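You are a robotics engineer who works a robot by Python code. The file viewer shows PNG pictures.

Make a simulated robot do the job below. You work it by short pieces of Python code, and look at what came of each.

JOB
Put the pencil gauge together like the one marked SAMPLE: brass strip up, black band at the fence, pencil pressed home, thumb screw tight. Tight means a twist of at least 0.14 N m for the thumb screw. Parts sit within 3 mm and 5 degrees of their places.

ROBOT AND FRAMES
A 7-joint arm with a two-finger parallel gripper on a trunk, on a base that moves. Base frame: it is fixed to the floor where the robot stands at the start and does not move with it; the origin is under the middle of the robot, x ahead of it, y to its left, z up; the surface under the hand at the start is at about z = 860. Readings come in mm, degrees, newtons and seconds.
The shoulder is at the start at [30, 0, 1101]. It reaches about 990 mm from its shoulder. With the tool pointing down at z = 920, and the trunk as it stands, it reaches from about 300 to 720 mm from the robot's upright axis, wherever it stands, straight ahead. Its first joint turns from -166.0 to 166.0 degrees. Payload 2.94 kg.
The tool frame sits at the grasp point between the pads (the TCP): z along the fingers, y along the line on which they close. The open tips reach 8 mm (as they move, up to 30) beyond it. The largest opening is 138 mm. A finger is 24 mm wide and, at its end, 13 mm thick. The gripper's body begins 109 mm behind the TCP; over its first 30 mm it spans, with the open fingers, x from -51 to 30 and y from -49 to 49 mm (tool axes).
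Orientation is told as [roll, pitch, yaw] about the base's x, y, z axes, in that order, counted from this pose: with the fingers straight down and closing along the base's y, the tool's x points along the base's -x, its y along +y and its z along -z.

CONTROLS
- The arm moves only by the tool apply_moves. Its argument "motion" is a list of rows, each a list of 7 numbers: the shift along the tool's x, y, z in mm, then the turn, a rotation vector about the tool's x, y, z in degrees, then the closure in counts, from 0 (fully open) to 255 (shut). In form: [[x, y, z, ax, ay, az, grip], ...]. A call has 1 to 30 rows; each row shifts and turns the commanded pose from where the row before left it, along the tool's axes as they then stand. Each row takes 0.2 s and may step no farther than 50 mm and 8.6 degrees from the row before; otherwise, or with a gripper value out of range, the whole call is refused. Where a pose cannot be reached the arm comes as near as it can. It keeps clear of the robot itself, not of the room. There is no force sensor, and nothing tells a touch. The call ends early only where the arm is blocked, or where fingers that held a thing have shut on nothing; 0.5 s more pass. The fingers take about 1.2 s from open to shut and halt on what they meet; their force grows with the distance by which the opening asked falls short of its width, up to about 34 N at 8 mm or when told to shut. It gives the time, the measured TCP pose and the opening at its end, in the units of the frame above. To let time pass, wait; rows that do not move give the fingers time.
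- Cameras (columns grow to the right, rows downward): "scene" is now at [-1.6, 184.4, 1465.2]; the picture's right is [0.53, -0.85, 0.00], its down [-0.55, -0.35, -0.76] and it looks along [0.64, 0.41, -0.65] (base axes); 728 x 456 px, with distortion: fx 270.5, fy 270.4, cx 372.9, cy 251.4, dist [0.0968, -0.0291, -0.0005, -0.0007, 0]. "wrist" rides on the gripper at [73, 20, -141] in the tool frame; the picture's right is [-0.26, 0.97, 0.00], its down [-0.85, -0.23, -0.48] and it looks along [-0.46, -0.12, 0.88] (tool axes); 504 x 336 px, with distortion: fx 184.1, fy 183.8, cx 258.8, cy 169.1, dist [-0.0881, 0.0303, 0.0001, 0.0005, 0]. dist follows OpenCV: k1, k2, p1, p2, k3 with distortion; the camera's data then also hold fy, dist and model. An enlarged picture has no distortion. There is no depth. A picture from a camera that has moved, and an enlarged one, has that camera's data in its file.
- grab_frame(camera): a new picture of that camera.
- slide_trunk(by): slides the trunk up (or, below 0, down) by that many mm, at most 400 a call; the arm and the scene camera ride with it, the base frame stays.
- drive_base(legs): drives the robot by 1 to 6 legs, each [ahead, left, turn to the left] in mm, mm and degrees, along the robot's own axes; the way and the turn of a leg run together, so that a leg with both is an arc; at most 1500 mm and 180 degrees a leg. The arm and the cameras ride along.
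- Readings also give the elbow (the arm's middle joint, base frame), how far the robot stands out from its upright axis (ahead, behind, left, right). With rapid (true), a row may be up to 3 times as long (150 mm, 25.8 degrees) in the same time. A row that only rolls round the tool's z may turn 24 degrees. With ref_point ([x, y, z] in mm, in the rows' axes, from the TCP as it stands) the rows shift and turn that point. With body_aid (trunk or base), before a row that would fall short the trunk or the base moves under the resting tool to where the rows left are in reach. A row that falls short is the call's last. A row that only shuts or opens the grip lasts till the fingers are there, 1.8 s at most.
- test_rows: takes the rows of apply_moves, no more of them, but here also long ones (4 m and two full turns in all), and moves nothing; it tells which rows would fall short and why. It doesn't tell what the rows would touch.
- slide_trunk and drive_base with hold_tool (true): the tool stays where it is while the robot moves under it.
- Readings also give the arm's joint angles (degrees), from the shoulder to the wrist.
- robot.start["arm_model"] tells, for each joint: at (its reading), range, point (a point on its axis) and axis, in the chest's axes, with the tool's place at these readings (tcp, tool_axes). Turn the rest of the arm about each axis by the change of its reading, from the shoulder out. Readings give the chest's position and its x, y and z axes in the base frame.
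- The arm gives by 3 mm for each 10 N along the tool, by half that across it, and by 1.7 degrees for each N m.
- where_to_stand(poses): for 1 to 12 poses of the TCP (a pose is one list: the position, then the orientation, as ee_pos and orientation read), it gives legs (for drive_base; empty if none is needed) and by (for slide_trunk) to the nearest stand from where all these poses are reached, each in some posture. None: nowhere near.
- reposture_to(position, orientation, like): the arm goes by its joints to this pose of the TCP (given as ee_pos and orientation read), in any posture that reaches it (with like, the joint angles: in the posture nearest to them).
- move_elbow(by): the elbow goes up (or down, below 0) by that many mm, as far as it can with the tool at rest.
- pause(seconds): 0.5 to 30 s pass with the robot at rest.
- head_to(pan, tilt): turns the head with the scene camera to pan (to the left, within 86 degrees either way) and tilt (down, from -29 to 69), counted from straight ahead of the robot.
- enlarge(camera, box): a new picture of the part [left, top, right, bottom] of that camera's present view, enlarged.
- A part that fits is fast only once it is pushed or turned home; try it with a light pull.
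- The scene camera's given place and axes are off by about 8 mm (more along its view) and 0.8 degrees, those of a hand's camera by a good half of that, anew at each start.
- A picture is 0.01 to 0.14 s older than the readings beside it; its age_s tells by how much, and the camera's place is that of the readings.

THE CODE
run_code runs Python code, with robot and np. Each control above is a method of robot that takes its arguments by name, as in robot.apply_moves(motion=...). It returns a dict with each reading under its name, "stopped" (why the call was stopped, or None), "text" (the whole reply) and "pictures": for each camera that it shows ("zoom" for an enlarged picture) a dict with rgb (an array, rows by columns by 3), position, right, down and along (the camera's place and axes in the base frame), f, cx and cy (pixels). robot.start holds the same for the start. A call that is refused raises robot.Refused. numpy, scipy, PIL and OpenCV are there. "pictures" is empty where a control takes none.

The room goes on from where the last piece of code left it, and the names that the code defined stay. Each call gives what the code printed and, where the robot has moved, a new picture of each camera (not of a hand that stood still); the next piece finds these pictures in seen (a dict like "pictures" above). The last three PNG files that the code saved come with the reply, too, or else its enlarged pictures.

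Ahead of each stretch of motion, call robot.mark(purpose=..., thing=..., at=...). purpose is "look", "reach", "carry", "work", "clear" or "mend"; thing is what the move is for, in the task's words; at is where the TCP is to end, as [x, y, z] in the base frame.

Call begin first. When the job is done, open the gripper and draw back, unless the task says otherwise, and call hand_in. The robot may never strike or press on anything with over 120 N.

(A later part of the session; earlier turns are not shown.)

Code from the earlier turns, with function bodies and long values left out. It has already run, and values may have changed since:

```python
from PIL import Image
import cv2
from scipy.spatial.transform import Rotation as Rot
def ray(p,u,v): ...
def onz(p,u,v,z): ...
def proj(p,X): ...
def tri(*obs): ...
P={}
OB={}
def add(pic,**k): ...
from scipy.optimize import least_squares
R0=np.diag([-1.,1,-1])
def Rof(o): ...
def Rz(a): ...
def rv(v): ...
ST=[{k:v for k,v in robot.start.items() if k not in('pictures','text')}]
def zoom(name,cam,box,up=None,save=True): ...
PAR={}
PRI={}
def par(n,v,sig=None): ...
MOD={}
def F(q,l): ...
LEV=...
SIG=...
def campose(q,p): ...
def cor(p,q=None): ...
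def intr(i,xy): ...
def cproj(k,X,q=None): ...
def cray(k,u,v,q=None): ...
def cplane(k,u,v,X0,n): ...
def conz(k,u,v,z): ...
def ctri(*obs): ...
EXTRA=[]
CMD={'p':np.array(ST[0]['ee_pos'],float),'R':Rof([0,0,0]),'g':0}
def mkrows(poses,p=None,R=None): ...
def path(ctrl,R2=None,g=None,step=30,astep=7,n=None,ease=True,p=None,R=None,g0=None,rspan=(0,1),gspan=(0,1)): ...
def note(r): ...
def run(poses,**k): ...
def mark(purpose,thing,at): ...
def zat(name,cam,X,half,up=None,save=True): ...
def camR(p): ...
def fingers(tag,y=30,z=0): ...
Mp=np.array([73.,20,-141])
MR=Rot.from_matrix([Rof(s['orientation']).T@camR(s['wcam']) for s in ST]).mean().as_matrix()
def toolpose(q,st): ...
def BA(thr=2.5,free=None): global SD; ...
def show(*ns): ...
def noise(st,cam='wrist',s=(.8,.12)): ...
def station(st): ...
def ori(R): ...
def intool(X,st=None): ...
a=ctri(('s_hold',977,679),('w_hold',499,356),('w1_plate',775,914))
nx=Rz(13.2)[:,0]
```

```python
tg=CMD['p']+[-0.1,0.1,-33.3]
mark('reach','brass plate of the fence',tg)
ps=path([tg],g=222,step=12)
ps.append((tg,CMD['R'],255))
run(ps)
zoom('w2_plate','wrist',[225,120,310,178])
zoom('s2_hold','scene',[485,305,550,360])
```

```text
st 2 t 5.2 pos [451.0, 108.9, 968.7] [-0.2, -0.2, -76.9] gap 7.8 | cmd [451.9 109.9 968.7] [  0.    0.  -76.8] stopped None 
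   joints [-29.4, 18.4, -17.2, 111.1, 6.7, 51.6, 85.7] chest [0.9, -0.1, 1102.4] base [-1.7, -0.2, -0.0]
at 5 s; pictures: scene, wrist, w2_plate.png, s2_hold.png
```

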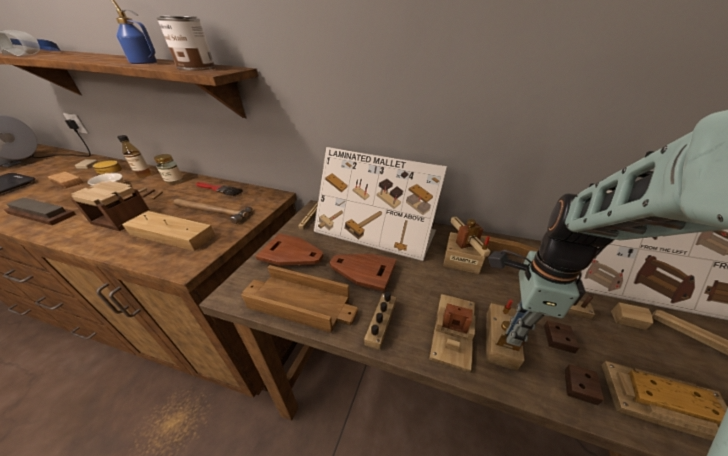

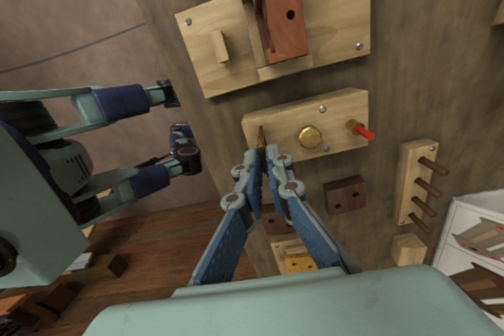

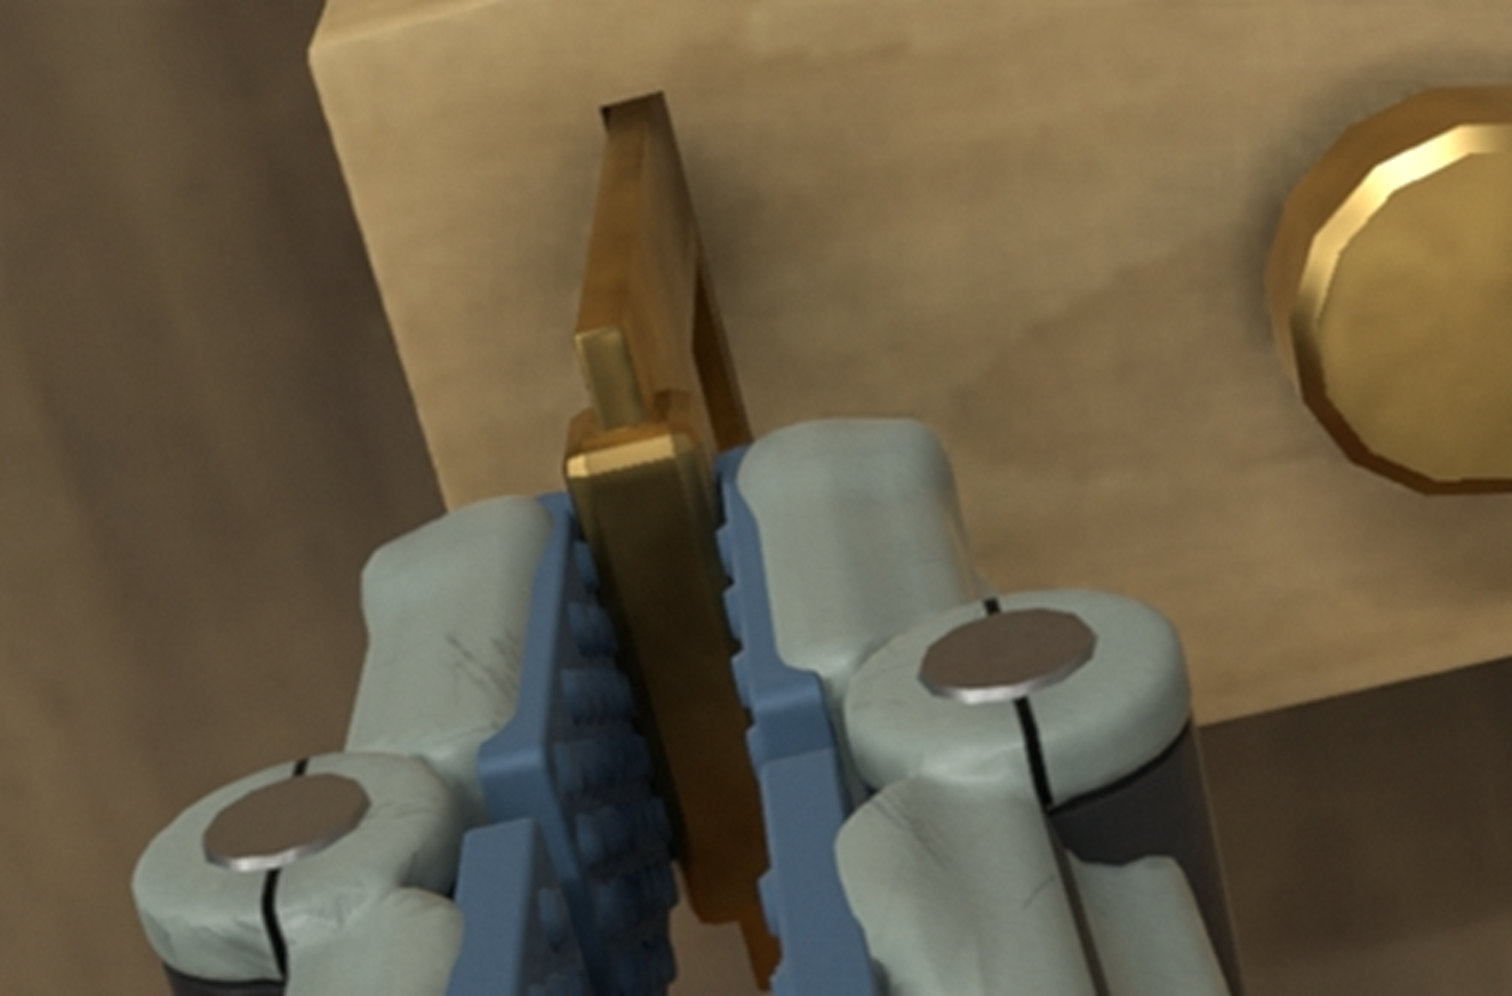

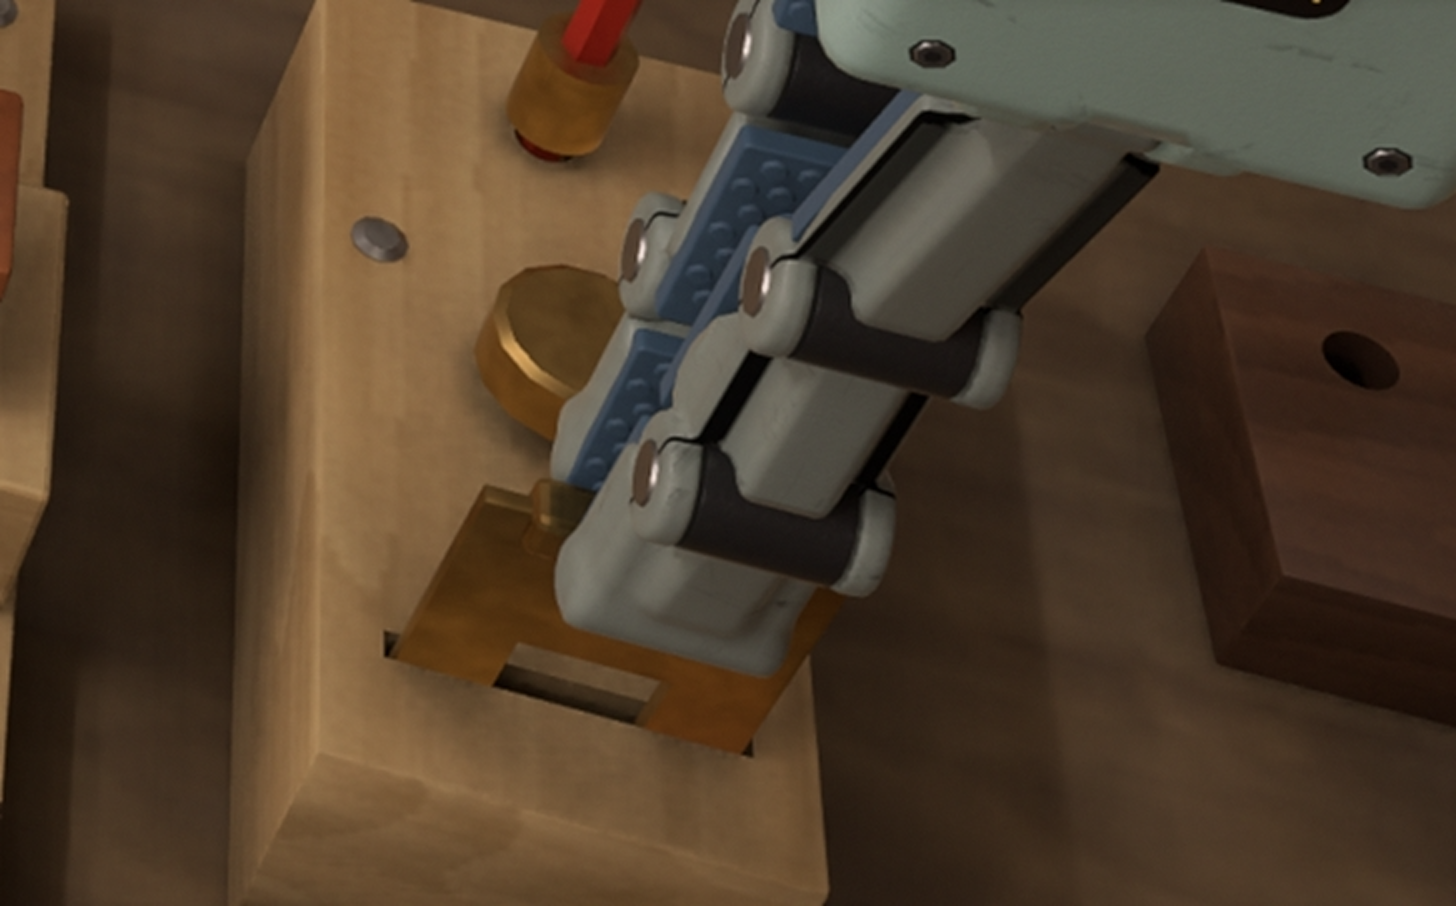

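```python
def infence(X): return Rz(PAR['fence'][3]).T@(np.array(X)-PAR['fence'][:3])
fl=infence(ctri(('s_fence',600,618),('w_fence',744,350),('w1_f2',385,356))[0]);print('floor',fl)
zoom('w2_fence','wrist',[170,0,380,140],save=False);zoom('w2_hold','wrist',[235,80,385,180],save=False)
assert -56<fl[2]<-45
tg=F(PAR,[4.97+.15,-.2,0]);tg[2]=1024
mark('carry','brass plate of the fence',tg)
p1=CMD['p']+[0,0,28]
a=path([p1],step=10,ease=False)
b=path([p1+[0,0,45],[*(0.5*(p1[:2]+tg[:2])),1045],tg+[0,0,20],tg],p=p1,step=22)
run(a+b)
zoom('w3','wrist',[220,95,320,162])
zat('s3','scene',F(PAR,[5,0,10]),55)
```

```text
floor [ -0.36  17.86 -49.28]
st 3 t 6.4 pos [452.0, 112.8, 1008.6] [-0.2, -0.2, -76.9] gap 0.0 | cmd [ 456.21  224.14 1024.  ] [  0.    0.  -76.8] stopped stopped in row 5: the held thing left the tool; the commanded pose is now the measured one 
   joints [-30.1, 15.3, -17.5, 108.1, 5.2, 57.5, 87.2] chest [0.8, 0.0, 1102.4] base [-1.7, -0.2, -0.0]
clock: 6.4
ee_pos: [452.0, 112.8, 1008.6]
orientation: [-0.2, -0.2, -76.9]
finger_gap: 0.0
joint angles: [-30.1, 15.3, -17.5, 108.1, 5.2, 57.5, 87.2]
elbow: [143.3, 54.9, 1440.7]
joints allow a turn about the tool's z of: [90.0, -270.0]
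trunk travel left (down, up): [-322.0, 132.0]
robot x, y, heading: [-1.7, -0.2, -0.0]
stands out: [505.0, 283.0, 292.0, 283.0]
chest position: [0.8, 0.0, 1102.4]
chest axes: [[1.0, 0.0, 0.0], [0.0, 1.0, -0.0001], [0.0, 0.0001, 1.0]]
head pan, tilt: [32.2, 40.5]
stopped in row 5: the held thing left the tool; the commanded pose is now the measured one
at 6 s; pictures: scene, wrist, w3.png, s3.png
```

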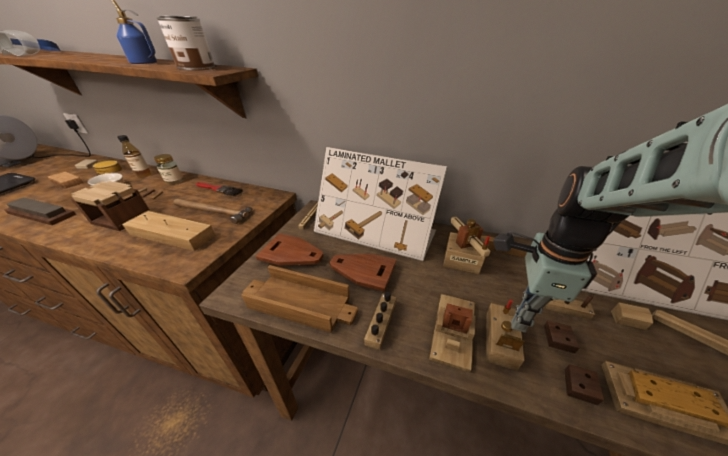

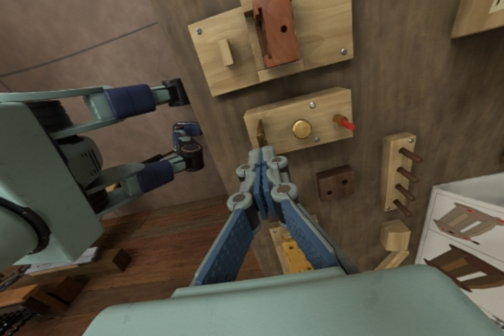

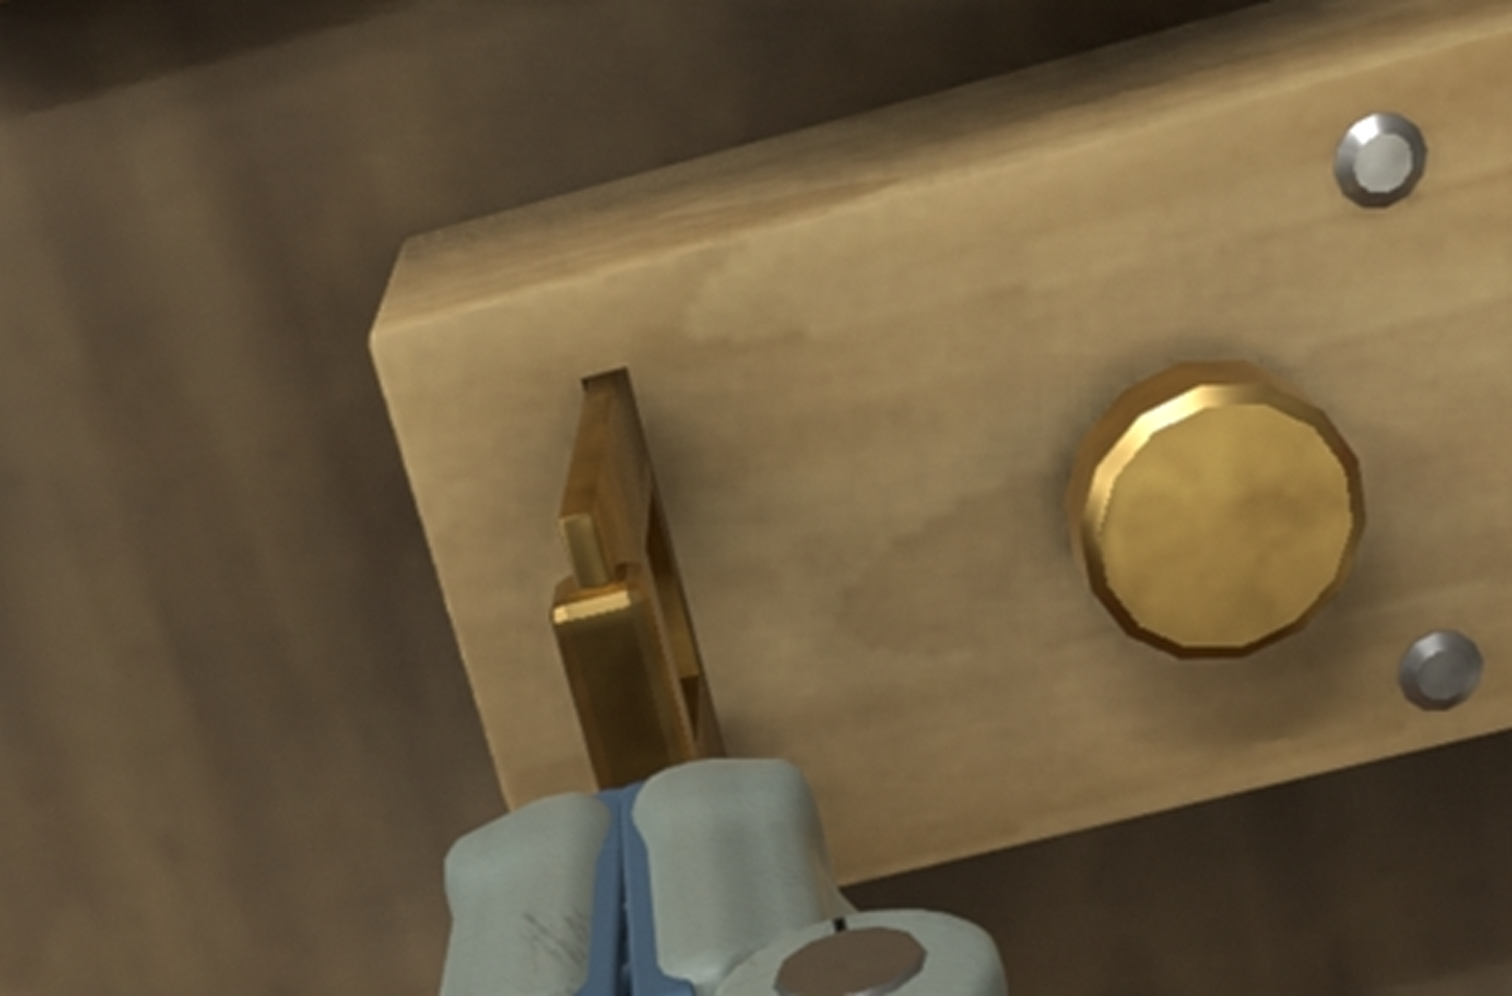

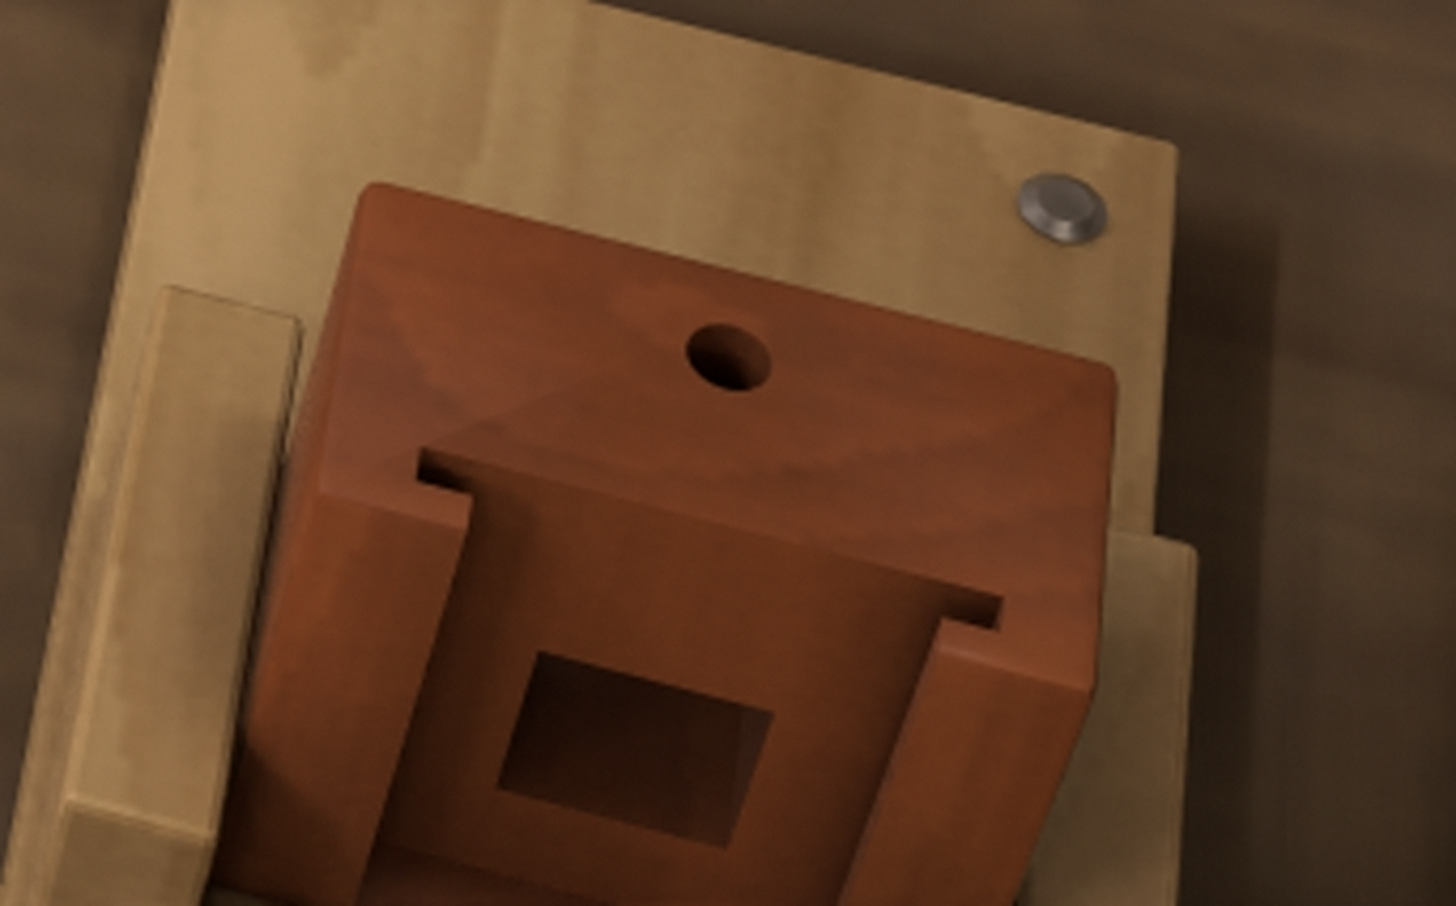

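```python
CMD.update(p=np.array(ST[3]['ee_pos'],float),R=Rof(ST[3]['orientation']))
add('w2_plate',capDL2=(1008,655),capDR2=(287,821),tipNL2=(716,455),tipNR2=(568,492),slFL=(599,108))
add('s2_hold',capDR2=(646,473),capMR2=(756,280),capDL2=(635,250),capML2=(739,45))
zoom('s3_hold','scene',[485,305,550,360])
for k in('w2_fence','w2_hold'): Image.fromarray(P[k]['rgb']).save(k+'.png')
```

```text
at 6 s; pictures: s3_hold.png, w2_fence.png, w2_hold.png
```

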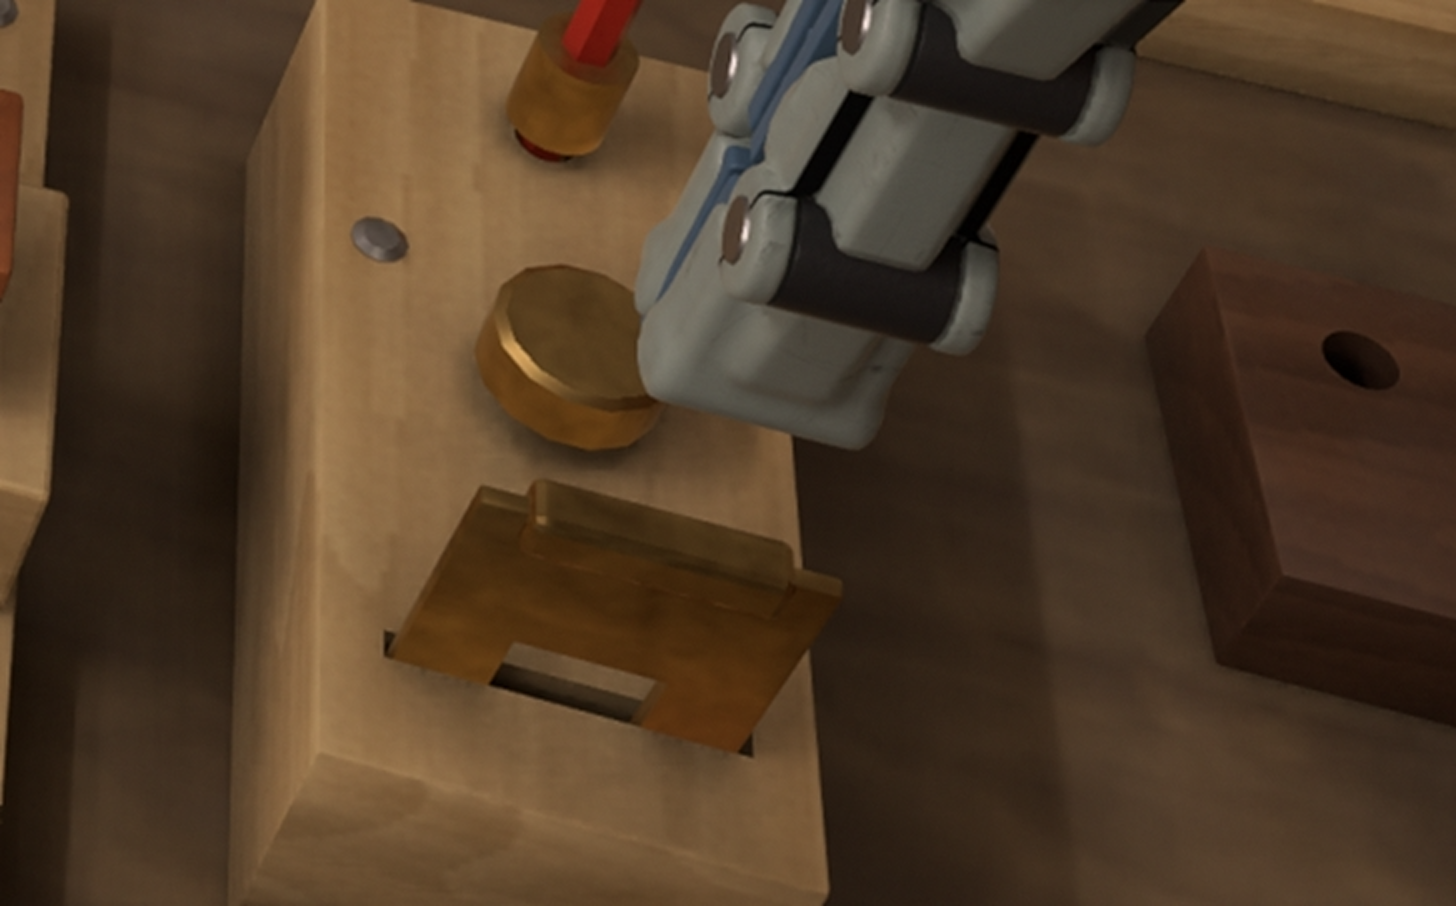

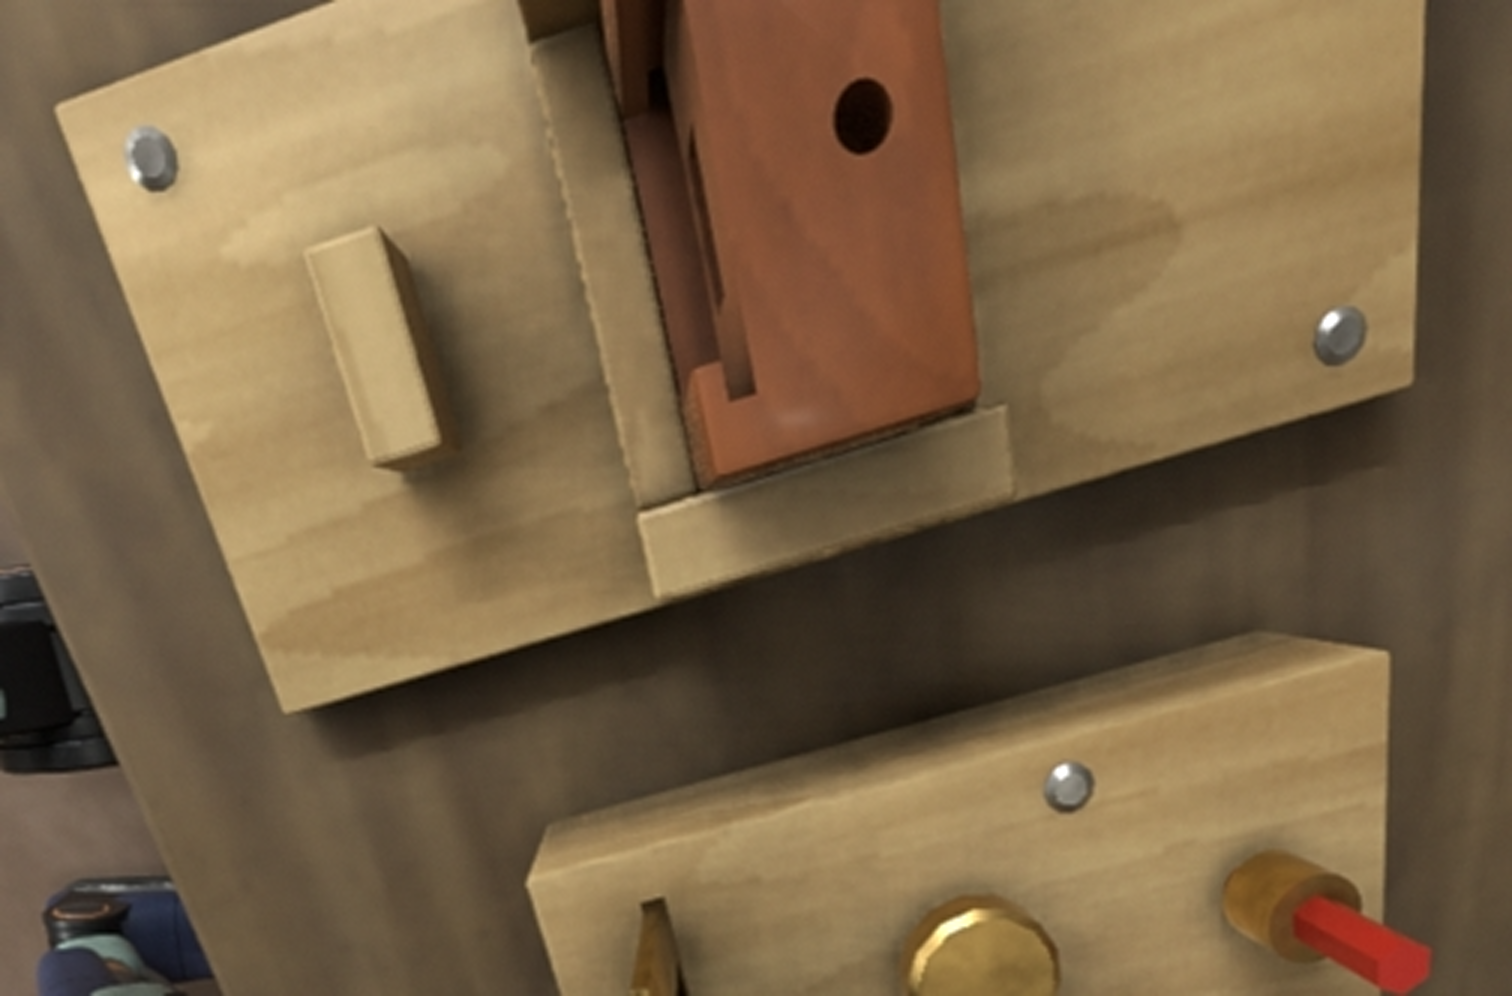

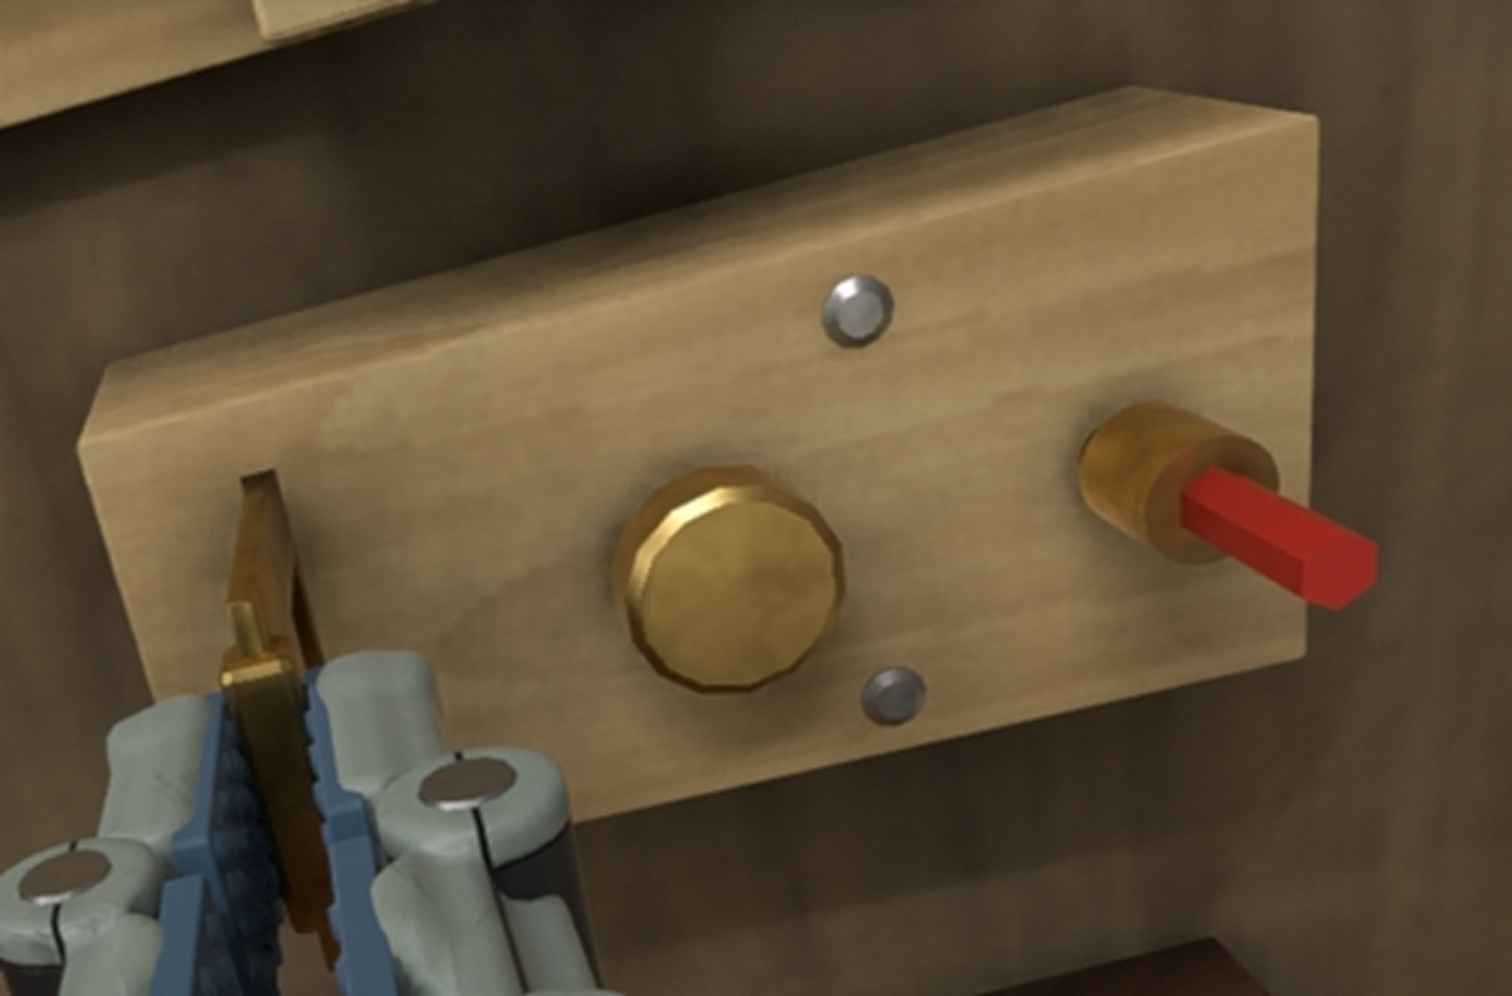

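```python
add('w2_fence',jscF=(152,159),jscB=(1340,336),jFL=(54,105),jFR=(284,714),rFL=(303,250),rBL=(379,225),rFR=(371,468),rBR=(442,445),hole=(863,116),gFR=(728,402),gBR=(756,394),hscL=(1070,787),hBL=(1390,651))
add('w2_hold',hscL=(858,311),hscR=(894,696),knob=(735,593),pentop=(1341,572),hBR=(1307,656),hBL=(1321,115),slFL=(241,477))
add('w3',hscL=(1381,160),hscR=(1441,671),slFL=(582,379),knob=(1226,525))
add('s3_hold',capDR3=(736,229),capDL3=(725,65))
fingers('2',19,-7);fingers('3',14,-7);station(2);station(3)
BA();show('wrist','scene','fence','fd','tip','capD','tipN1','capD1','tipN2','capD2','capM2','capD3','tabc')
for s in range(4): T=toolpose(PAR,s);print(T[0],ori(T[1]),ST[s]['ee_pos'])
a=ctri(('s_hold',648,594),('w_hold',813,199),('w1_plate',616,330),('w2_plate',618,326));print(a,intool(a[0],2))
print(intool(PAR['tabc'],2))
```

```text
cost 63.25162391840041 rms 0.46770379922969524 [('rFR', 'w_jig', [-2.7, 1.2])]
wrist [-4.98 -2.37 -0.42 -0.03 -0.15 -0.61] [0.25 0.71 1.43 0.1  0.08 0.03]
scene [ 3.5  -1.94  9.54  0.71  0.43 -0.04] [1.62 1.51 2.44 0.12 0.12 0.09]
fence [450.96 222.6  933.27  13.18] [0.42 0.65 1.57 0.11]
fd [ 29.54  33.01  23.71   3.24   6.68  22.33   9.12 -20.85 -38.52] [0.17 0.31 0.23 0.21 0.21 0.1  0.08 0.22 0.28]
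tip [11.9  69.38  7.67] [0.21 0.41 1.37]
capD [ 12.91  83.28 -28.28] [0.3  0.37 1.46]
tipN1 [11.9  15.32 29.03] [0.23 0.3  1.56]
capD1 [12.92 29.04 -7.  ] [0.3  0.13 1.46]
tipN2 [11.91  4.4  27.46] [0.23 0.17 1.55]
capD2 [12.9  17.55 -8.76] [0.3  0.09 1.46]
capM2 [ 12.92  18.41 -48.73] [0.31 0.19 1.47]
capD3 [ 12.92  12.86 -10.52] [0.31 0.18 1.54]
tabc [450.84 109.72 947.26] [0.85 0.54 2.07]
[ 429.54   48.72 1133.61] [-0.08 -0.07  0.03] [430.0, 49.4, 1133.5]
[ 451.47  109.31 1002.31] [ -0.07  -0.09 -76.97] [452.5, 110.7, 1002.0]
[451.48 109.44 969.28] [ -0.24  -0.08 -76.93] [451.0, 108.9, 968.7]
[ 451.65  111.86 1008.62] [ -0.02  -0.13 -76.93] [452.0, 112.8, 1008.6]
(array([447.44, 130.8 , 944.79]), [0.14, 0.11, 0.12, 0.12]) [21.75  0.99 24.45]
[ 0.44 -0.47 22.02]
at 6 s; pictures: none, as the robot has not moved
```

```python
T=toolpose(PAR,2);print(cproj('w2_hold',MOD['capDL2'](PAR,T)),cproj('w2_hold',MOD['capDR2'](PAR,T)))
T=toolpose(PAR,3);CMD.update(p=T[0].copy(),R=Rof(ori(T[1])))
tg=np.array([451.14,109.77,962.5])
mark('mend','brass plate of the fence',tg)
ps=path([[*tg[:2],1000],[*tg[:2],990],tg],Rof([0,0,-76.8]),212,step=9,gspan=(0,.01),rspan=(0,.5))
run(ps)
zoom('w4_hold','wrist',[235,80,385,180])
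zoom('s4_hold','scene',[485,305,550,360])
```

```text
[468.02 783.08] [ 65.38 876.19]
st 4 t 8.2 pos [452.7, 111.1, 961.6] [-0.3, -0.2, -76.9] gap 22.8 | cmd [451.14 109.77 962.5 ] [  0.    0.  -76.8] stopped None 
   joints [-29.1, 19.1, -16.8, 111.4, 6.9, 50.6, 85.6] chest [0.9, 0.0, 1102.4] base [-1.7, -0.2, -0.0]
at 8 s; pictures: scene, wrist, w4_hold.png, s4_hold.png
```

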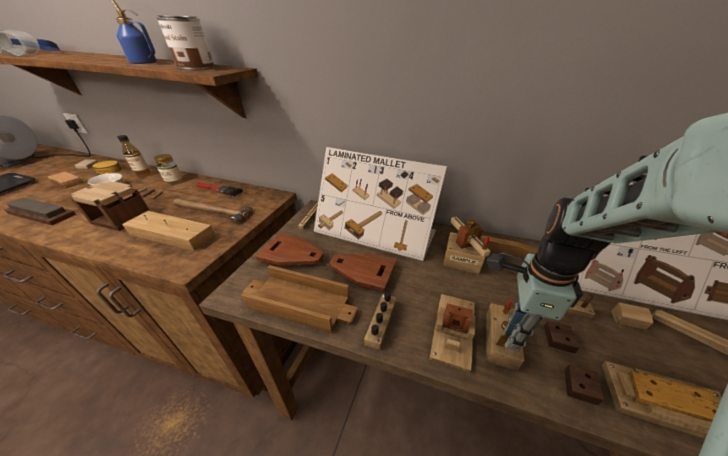

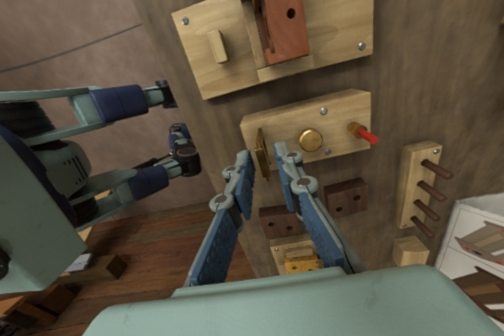

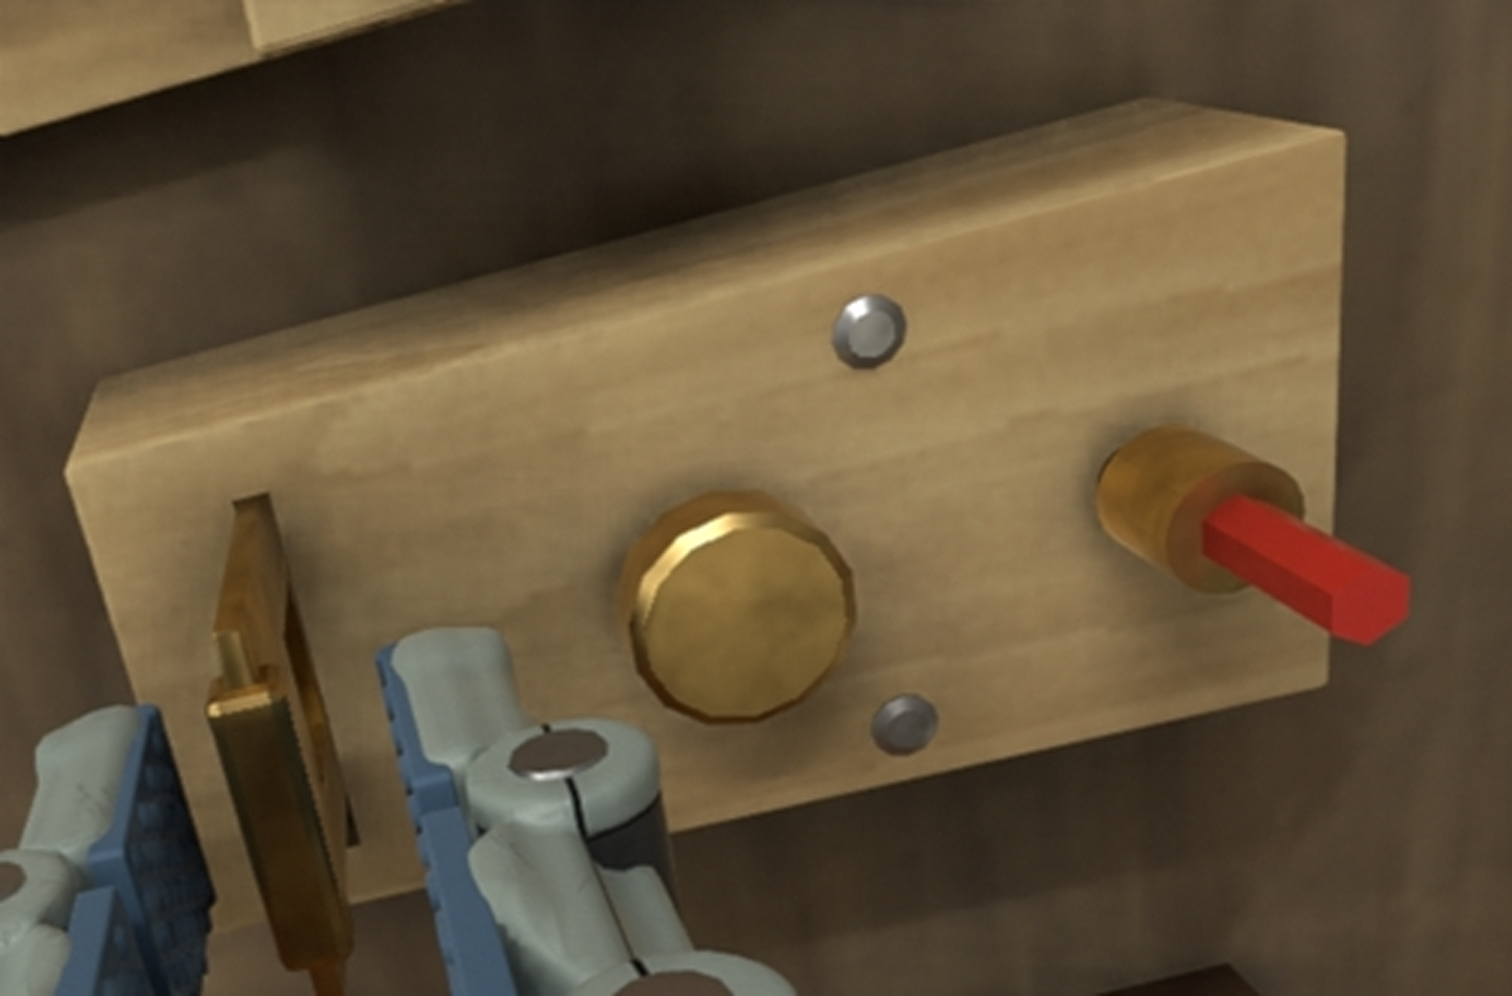

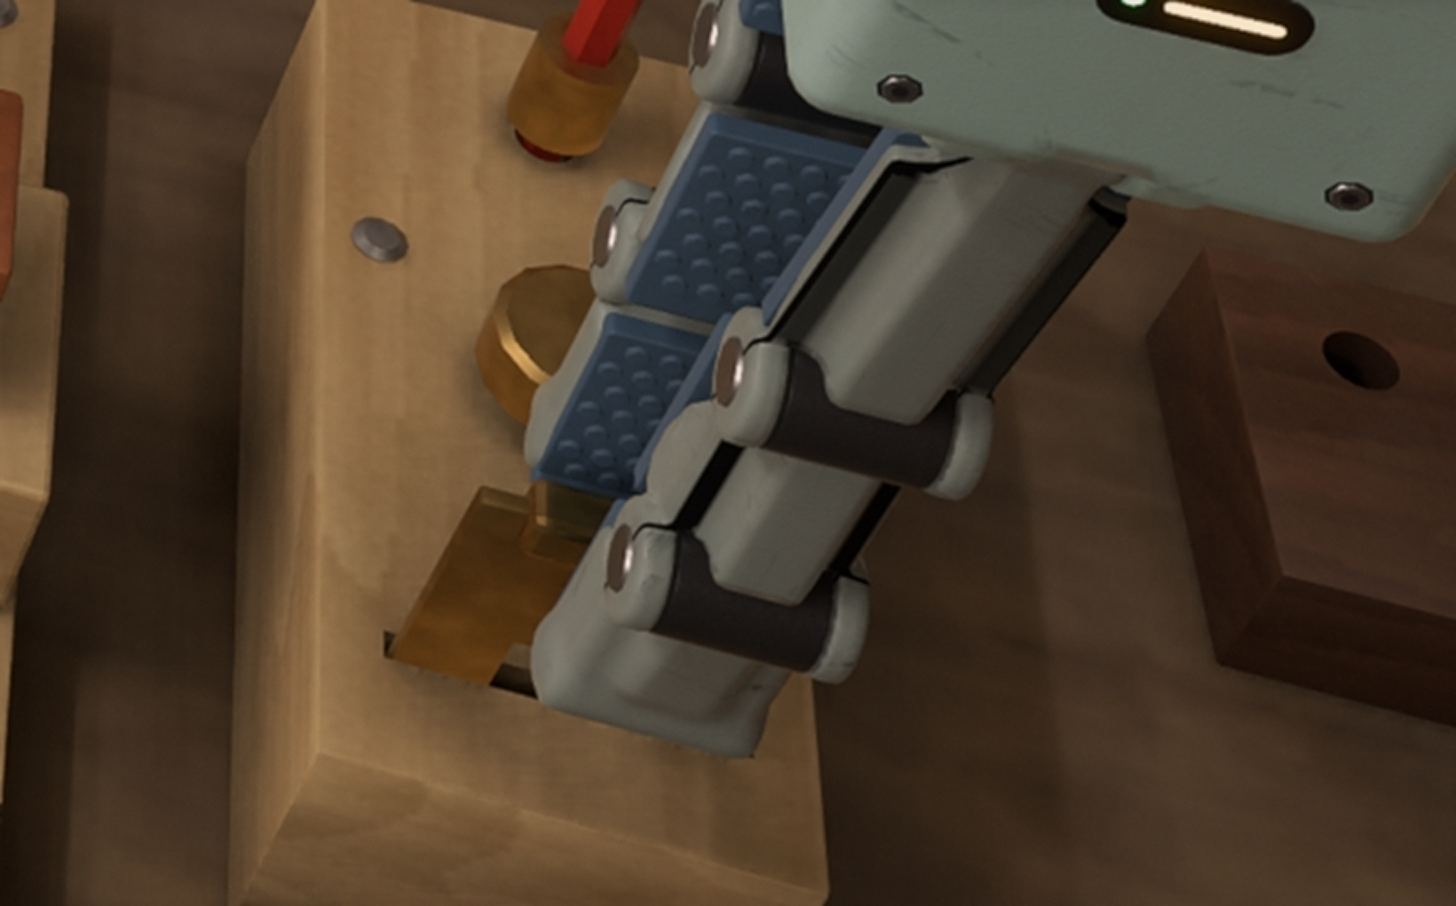

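```python
def ortho(k,X,h,res=.1,ex=(1,0,0),ey=(0,1,0)):
    t=np.arange(-h,h+res/2,res);gx,gy=np.meshgrid(t,t)
    W=np.array(X)+gx[...,None]*np.array(ex)+gy[...,None]*np.array(ey);uv=cproj(k,W).astype(np.float32)
    return cv2.remap(P[k]['rgb'],uv[...,0],uv[...,1],cv2.INTER_LINEAR,borderMode=cv2.BORDER_REPLICATE)
def feat(im):
    g=cv2.GaussianBlur(np.log(im.astype(np.float32)+20),(0,0),2)
    return np.sqrt((cv2.Sobel(g,-1,1,0)**2+cv2.Sobel(g,-1,0,1)**2).sum(2))**.7
LM=dict(hscL='w2_hold',hscR='w2_hold',jscF='w2_fence',jscB='w2_fence',jFL='w2_fence',jFR='w2_fence',hole='w1_f2',hBR='w2_hold',b1='w1_far',b2='w1_far',b3='w1_far',b4='w1_far',d1='w1_far',k1='s_left',t1='s_left',jBL='s_fence')
def quiet(): Image.new('RGB',(8,8)).save('blank.png')
def locate(skip=(),search=3,thr=.6):
    st=len(ST)-1
    if f'nwrist{st}' not in PAR: station(st)
    g=dict(ST[st]['wcam']);g.update(cam='wrist',st=st);o,R=campose(PAR,g);g.update(position=o,right=R[:,0],down=R[:,1],along=R[:,2]);got=[]
    for n,ref in LM.items():
        if n in skip: continue
        X=MOD[n](PAR,None) if n in MOD else PAR[n]
        c=(X-o)@R
        if c[2]<=0 or np.hypot(*c[:2])/c[2]>1.6: continue
        u,v=proj(g,X)[0]
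        if not(8<u<496 and 8<v<270): continue
        k=f'L{st}_{n}';zoom(k,'wrist',[max(0,u-40),max(0,v-27),min(504,u+40),min(336,v+27)],save=False)
        A=feat(ortho(ref,conz(ref,*OB[n][ref],X[2]),6));B=feat(ortho(k,X,6+search))
        m=cv2.matchTemplate(B,A,cv2.TM_CCOEFF_NORMED);_,mx,_,loc=cv2.minMaxLoc(m)
        d=np.array(loc)*.1-search
        if mx>thr and np.abs(d).max()<search-.05: OB[n][k]=tuple(cproj(k,X+[*d,0]));got.append((n,round(mx,2)))
        P[k]['rgb']=None
    print(got);BA(free=[f'nwrist{st}']);T=toolpose(PAR,st);print('tool',T[0],ori(T[1]),'minus cmd',T[0]-CMD['p']);return T
T=locate()
for uv in[(213,636),(238,631)]: X=conz('w4_hold',*uv,944.8);print(X,intool(X))
quiet()
```

```text
[('hscL', 0.96), ('jscF', 0.89), ('jscB', 0.92), ('jFL', 0.96), ('jFR', 0.93), ('hole', 0.97)]
cost 78.15255771838612 rms 0.49456120764295647 [('rFR', 'w_jig', [-2.7, 1.2])]
tool [452.25 110.05 962.09] [ -0.21   0.1  -76.87] minus cmd [ 1.11  0.28 -0.41]
[444.66 130.49 944.8 ] [21.6  -2.68 17.33]
[447.06 130.94 944.8 ] [21.49 -0.24 17.33]
at 8 s; pictures: blank.png
```

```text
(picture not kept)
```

```python
CMD['p']=T[0].copy()
tg=CMD['p']+CMD['R']@[-.2,-1.4,0]
mark('mend','brass plate of the fence',tg)
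R=CMD['R']
run([(tg,R,212),(tg,R,255),(tg,R,255),(tg,R,255)])
zoom('w5_plate','wrist',[225,120,310,178])
print(ST[-1]['finger_gap'])
```

```text
st 5 t 9.4 pos [450.3, 109.9, 962.8] [0.0, -0.1, -76.9] gap 7.9 | cmd [450.93 109.54 962.09] [  0.    0.  -76.8] stopped None 
   joints [-29.1, 18.9, -16.9, 111.8, 6.8, 50.3, 85.6] chest [0.9, -0.1, 1102.4] base [-1.7, -0.2, -0.0]
7.9
at 9 s; pictures: scene, wrist, w5_plate.png
```

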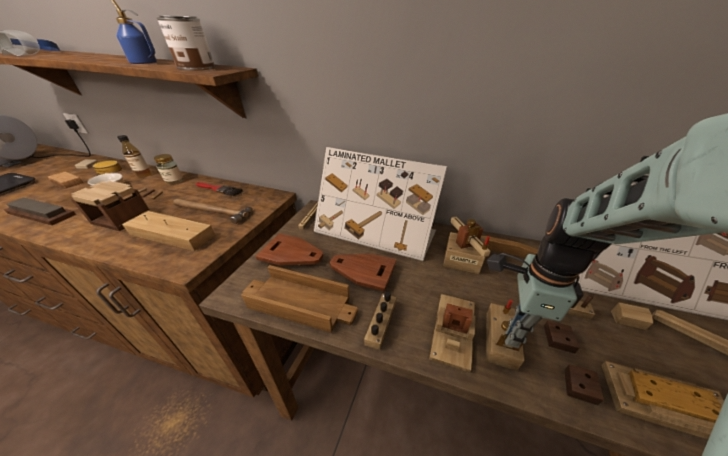

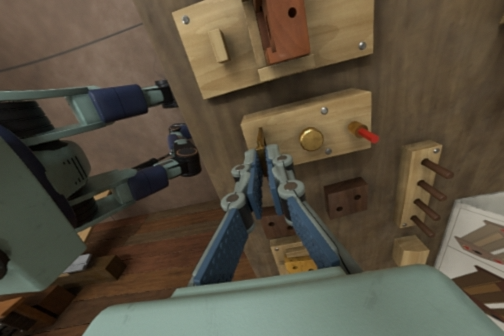

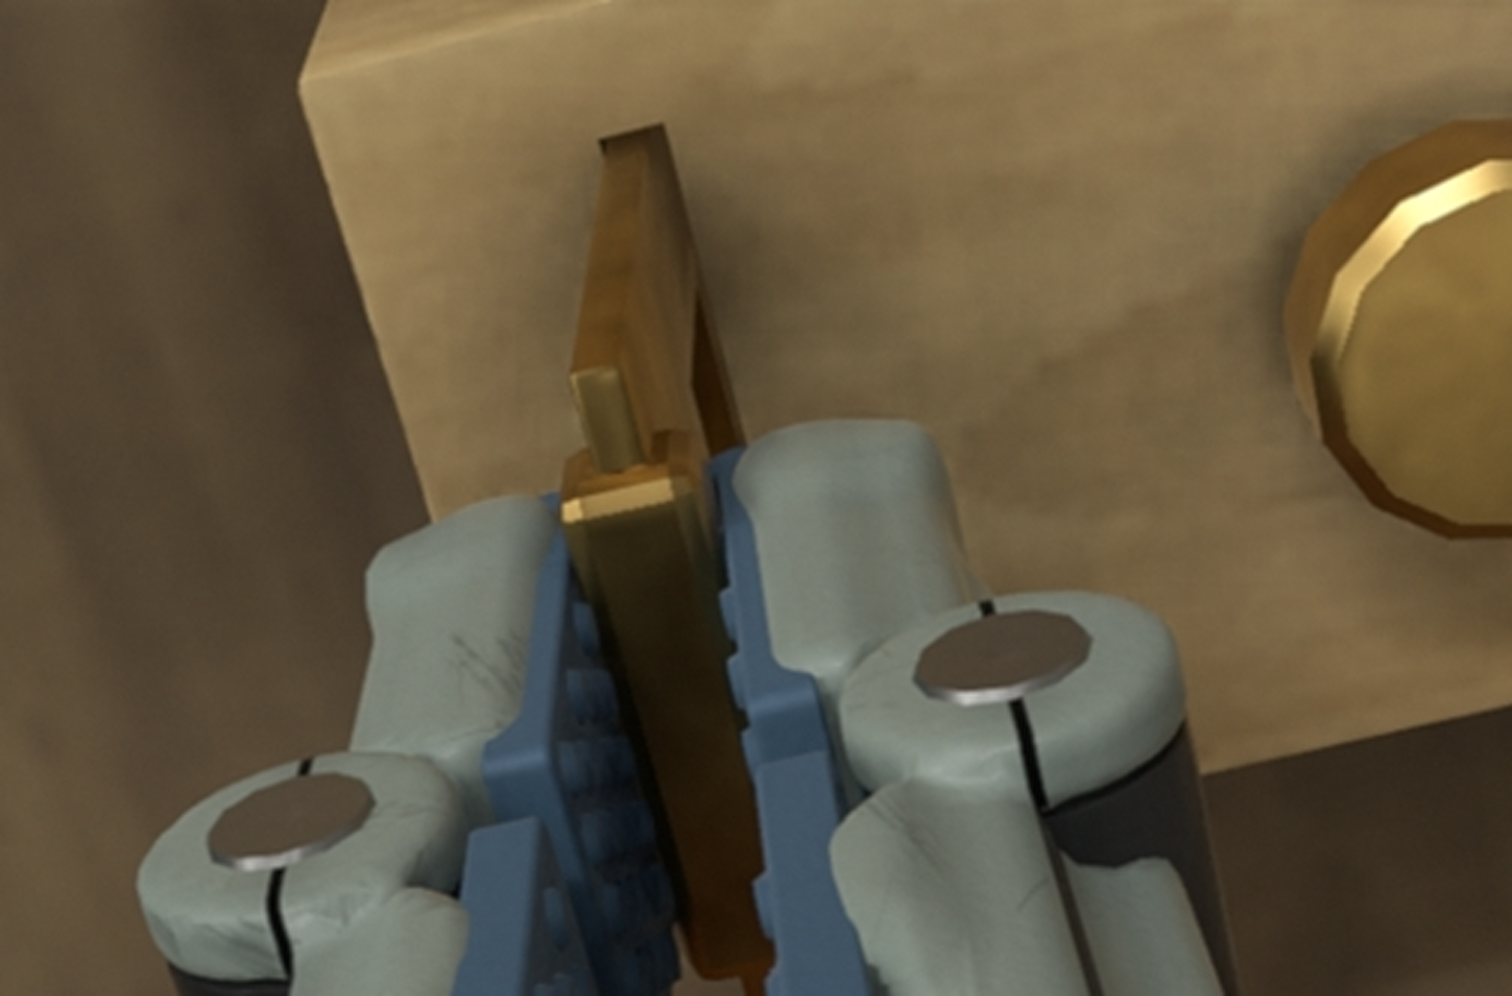

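```python
T=locate()
tg=F(PAR,[4.96+.25,0,0]);tg[2]=1016
mark('carry','brass plate of the fence',tg)
p0=CMD['p'].copy();R=CMD['R']
a=[(p0+[0,0,z],R,255) for z in(2,6,12,20,29)];p1=a[-1][0]
b=path([p1+[0,0,45],[*(0.5*(p1[:2]+tg[:2])),1038],tg+[0,0,20],tg],p=p1,step=22)
run(a+b)
zoom('w6','wrist',[220,95,320,162])
zat('s6','scene',F(PAR,[5,0,10]),55)
```

```text
[('hscL', 0.96), ('hscR', 0.94), ('jscF', 0.88), ('jscB', 0.92), ('jFL', 0.96), ('jFR', 0.94), ('hole', 0.97), ('hBR', 0.9), ('b1', 0.75), ('b2', 0.71), ('b3', 0.71), ('b4', 0.71), ('d1', 0.89)]
cost 99.10014118930252 rms 0.574425804984817 [('hole', 'L5_hole', [1.0, 3.4]), ('jscF', 'L5_jscF', [-1.0, -2.9]), ('rFR', 'w_jig', [-2.7, 1.2])]
tool [451.24 109.65 962.7 ] [ -0.06  -0.11 -76.87] minus cmd [0.31 0.11 0.62]
st 6 t 12.7 pos [454.1, 224.2, 1016.2] [-0.1, -0.1, -76.9] gap 7.9 | cmd [ 456.03  223.79 1016.  ] [  0.    0.  -76.8] stopped None 
   joints [-38.3, 21.0, -13.0, 98.3, 5.1, 61.5, 100.5] chest [0.8, -0.1, 1102.4] base [-1.7, -0.2, -0.0]
at 13 s; pictures: scene, wrist, w6.png, s6.png
```

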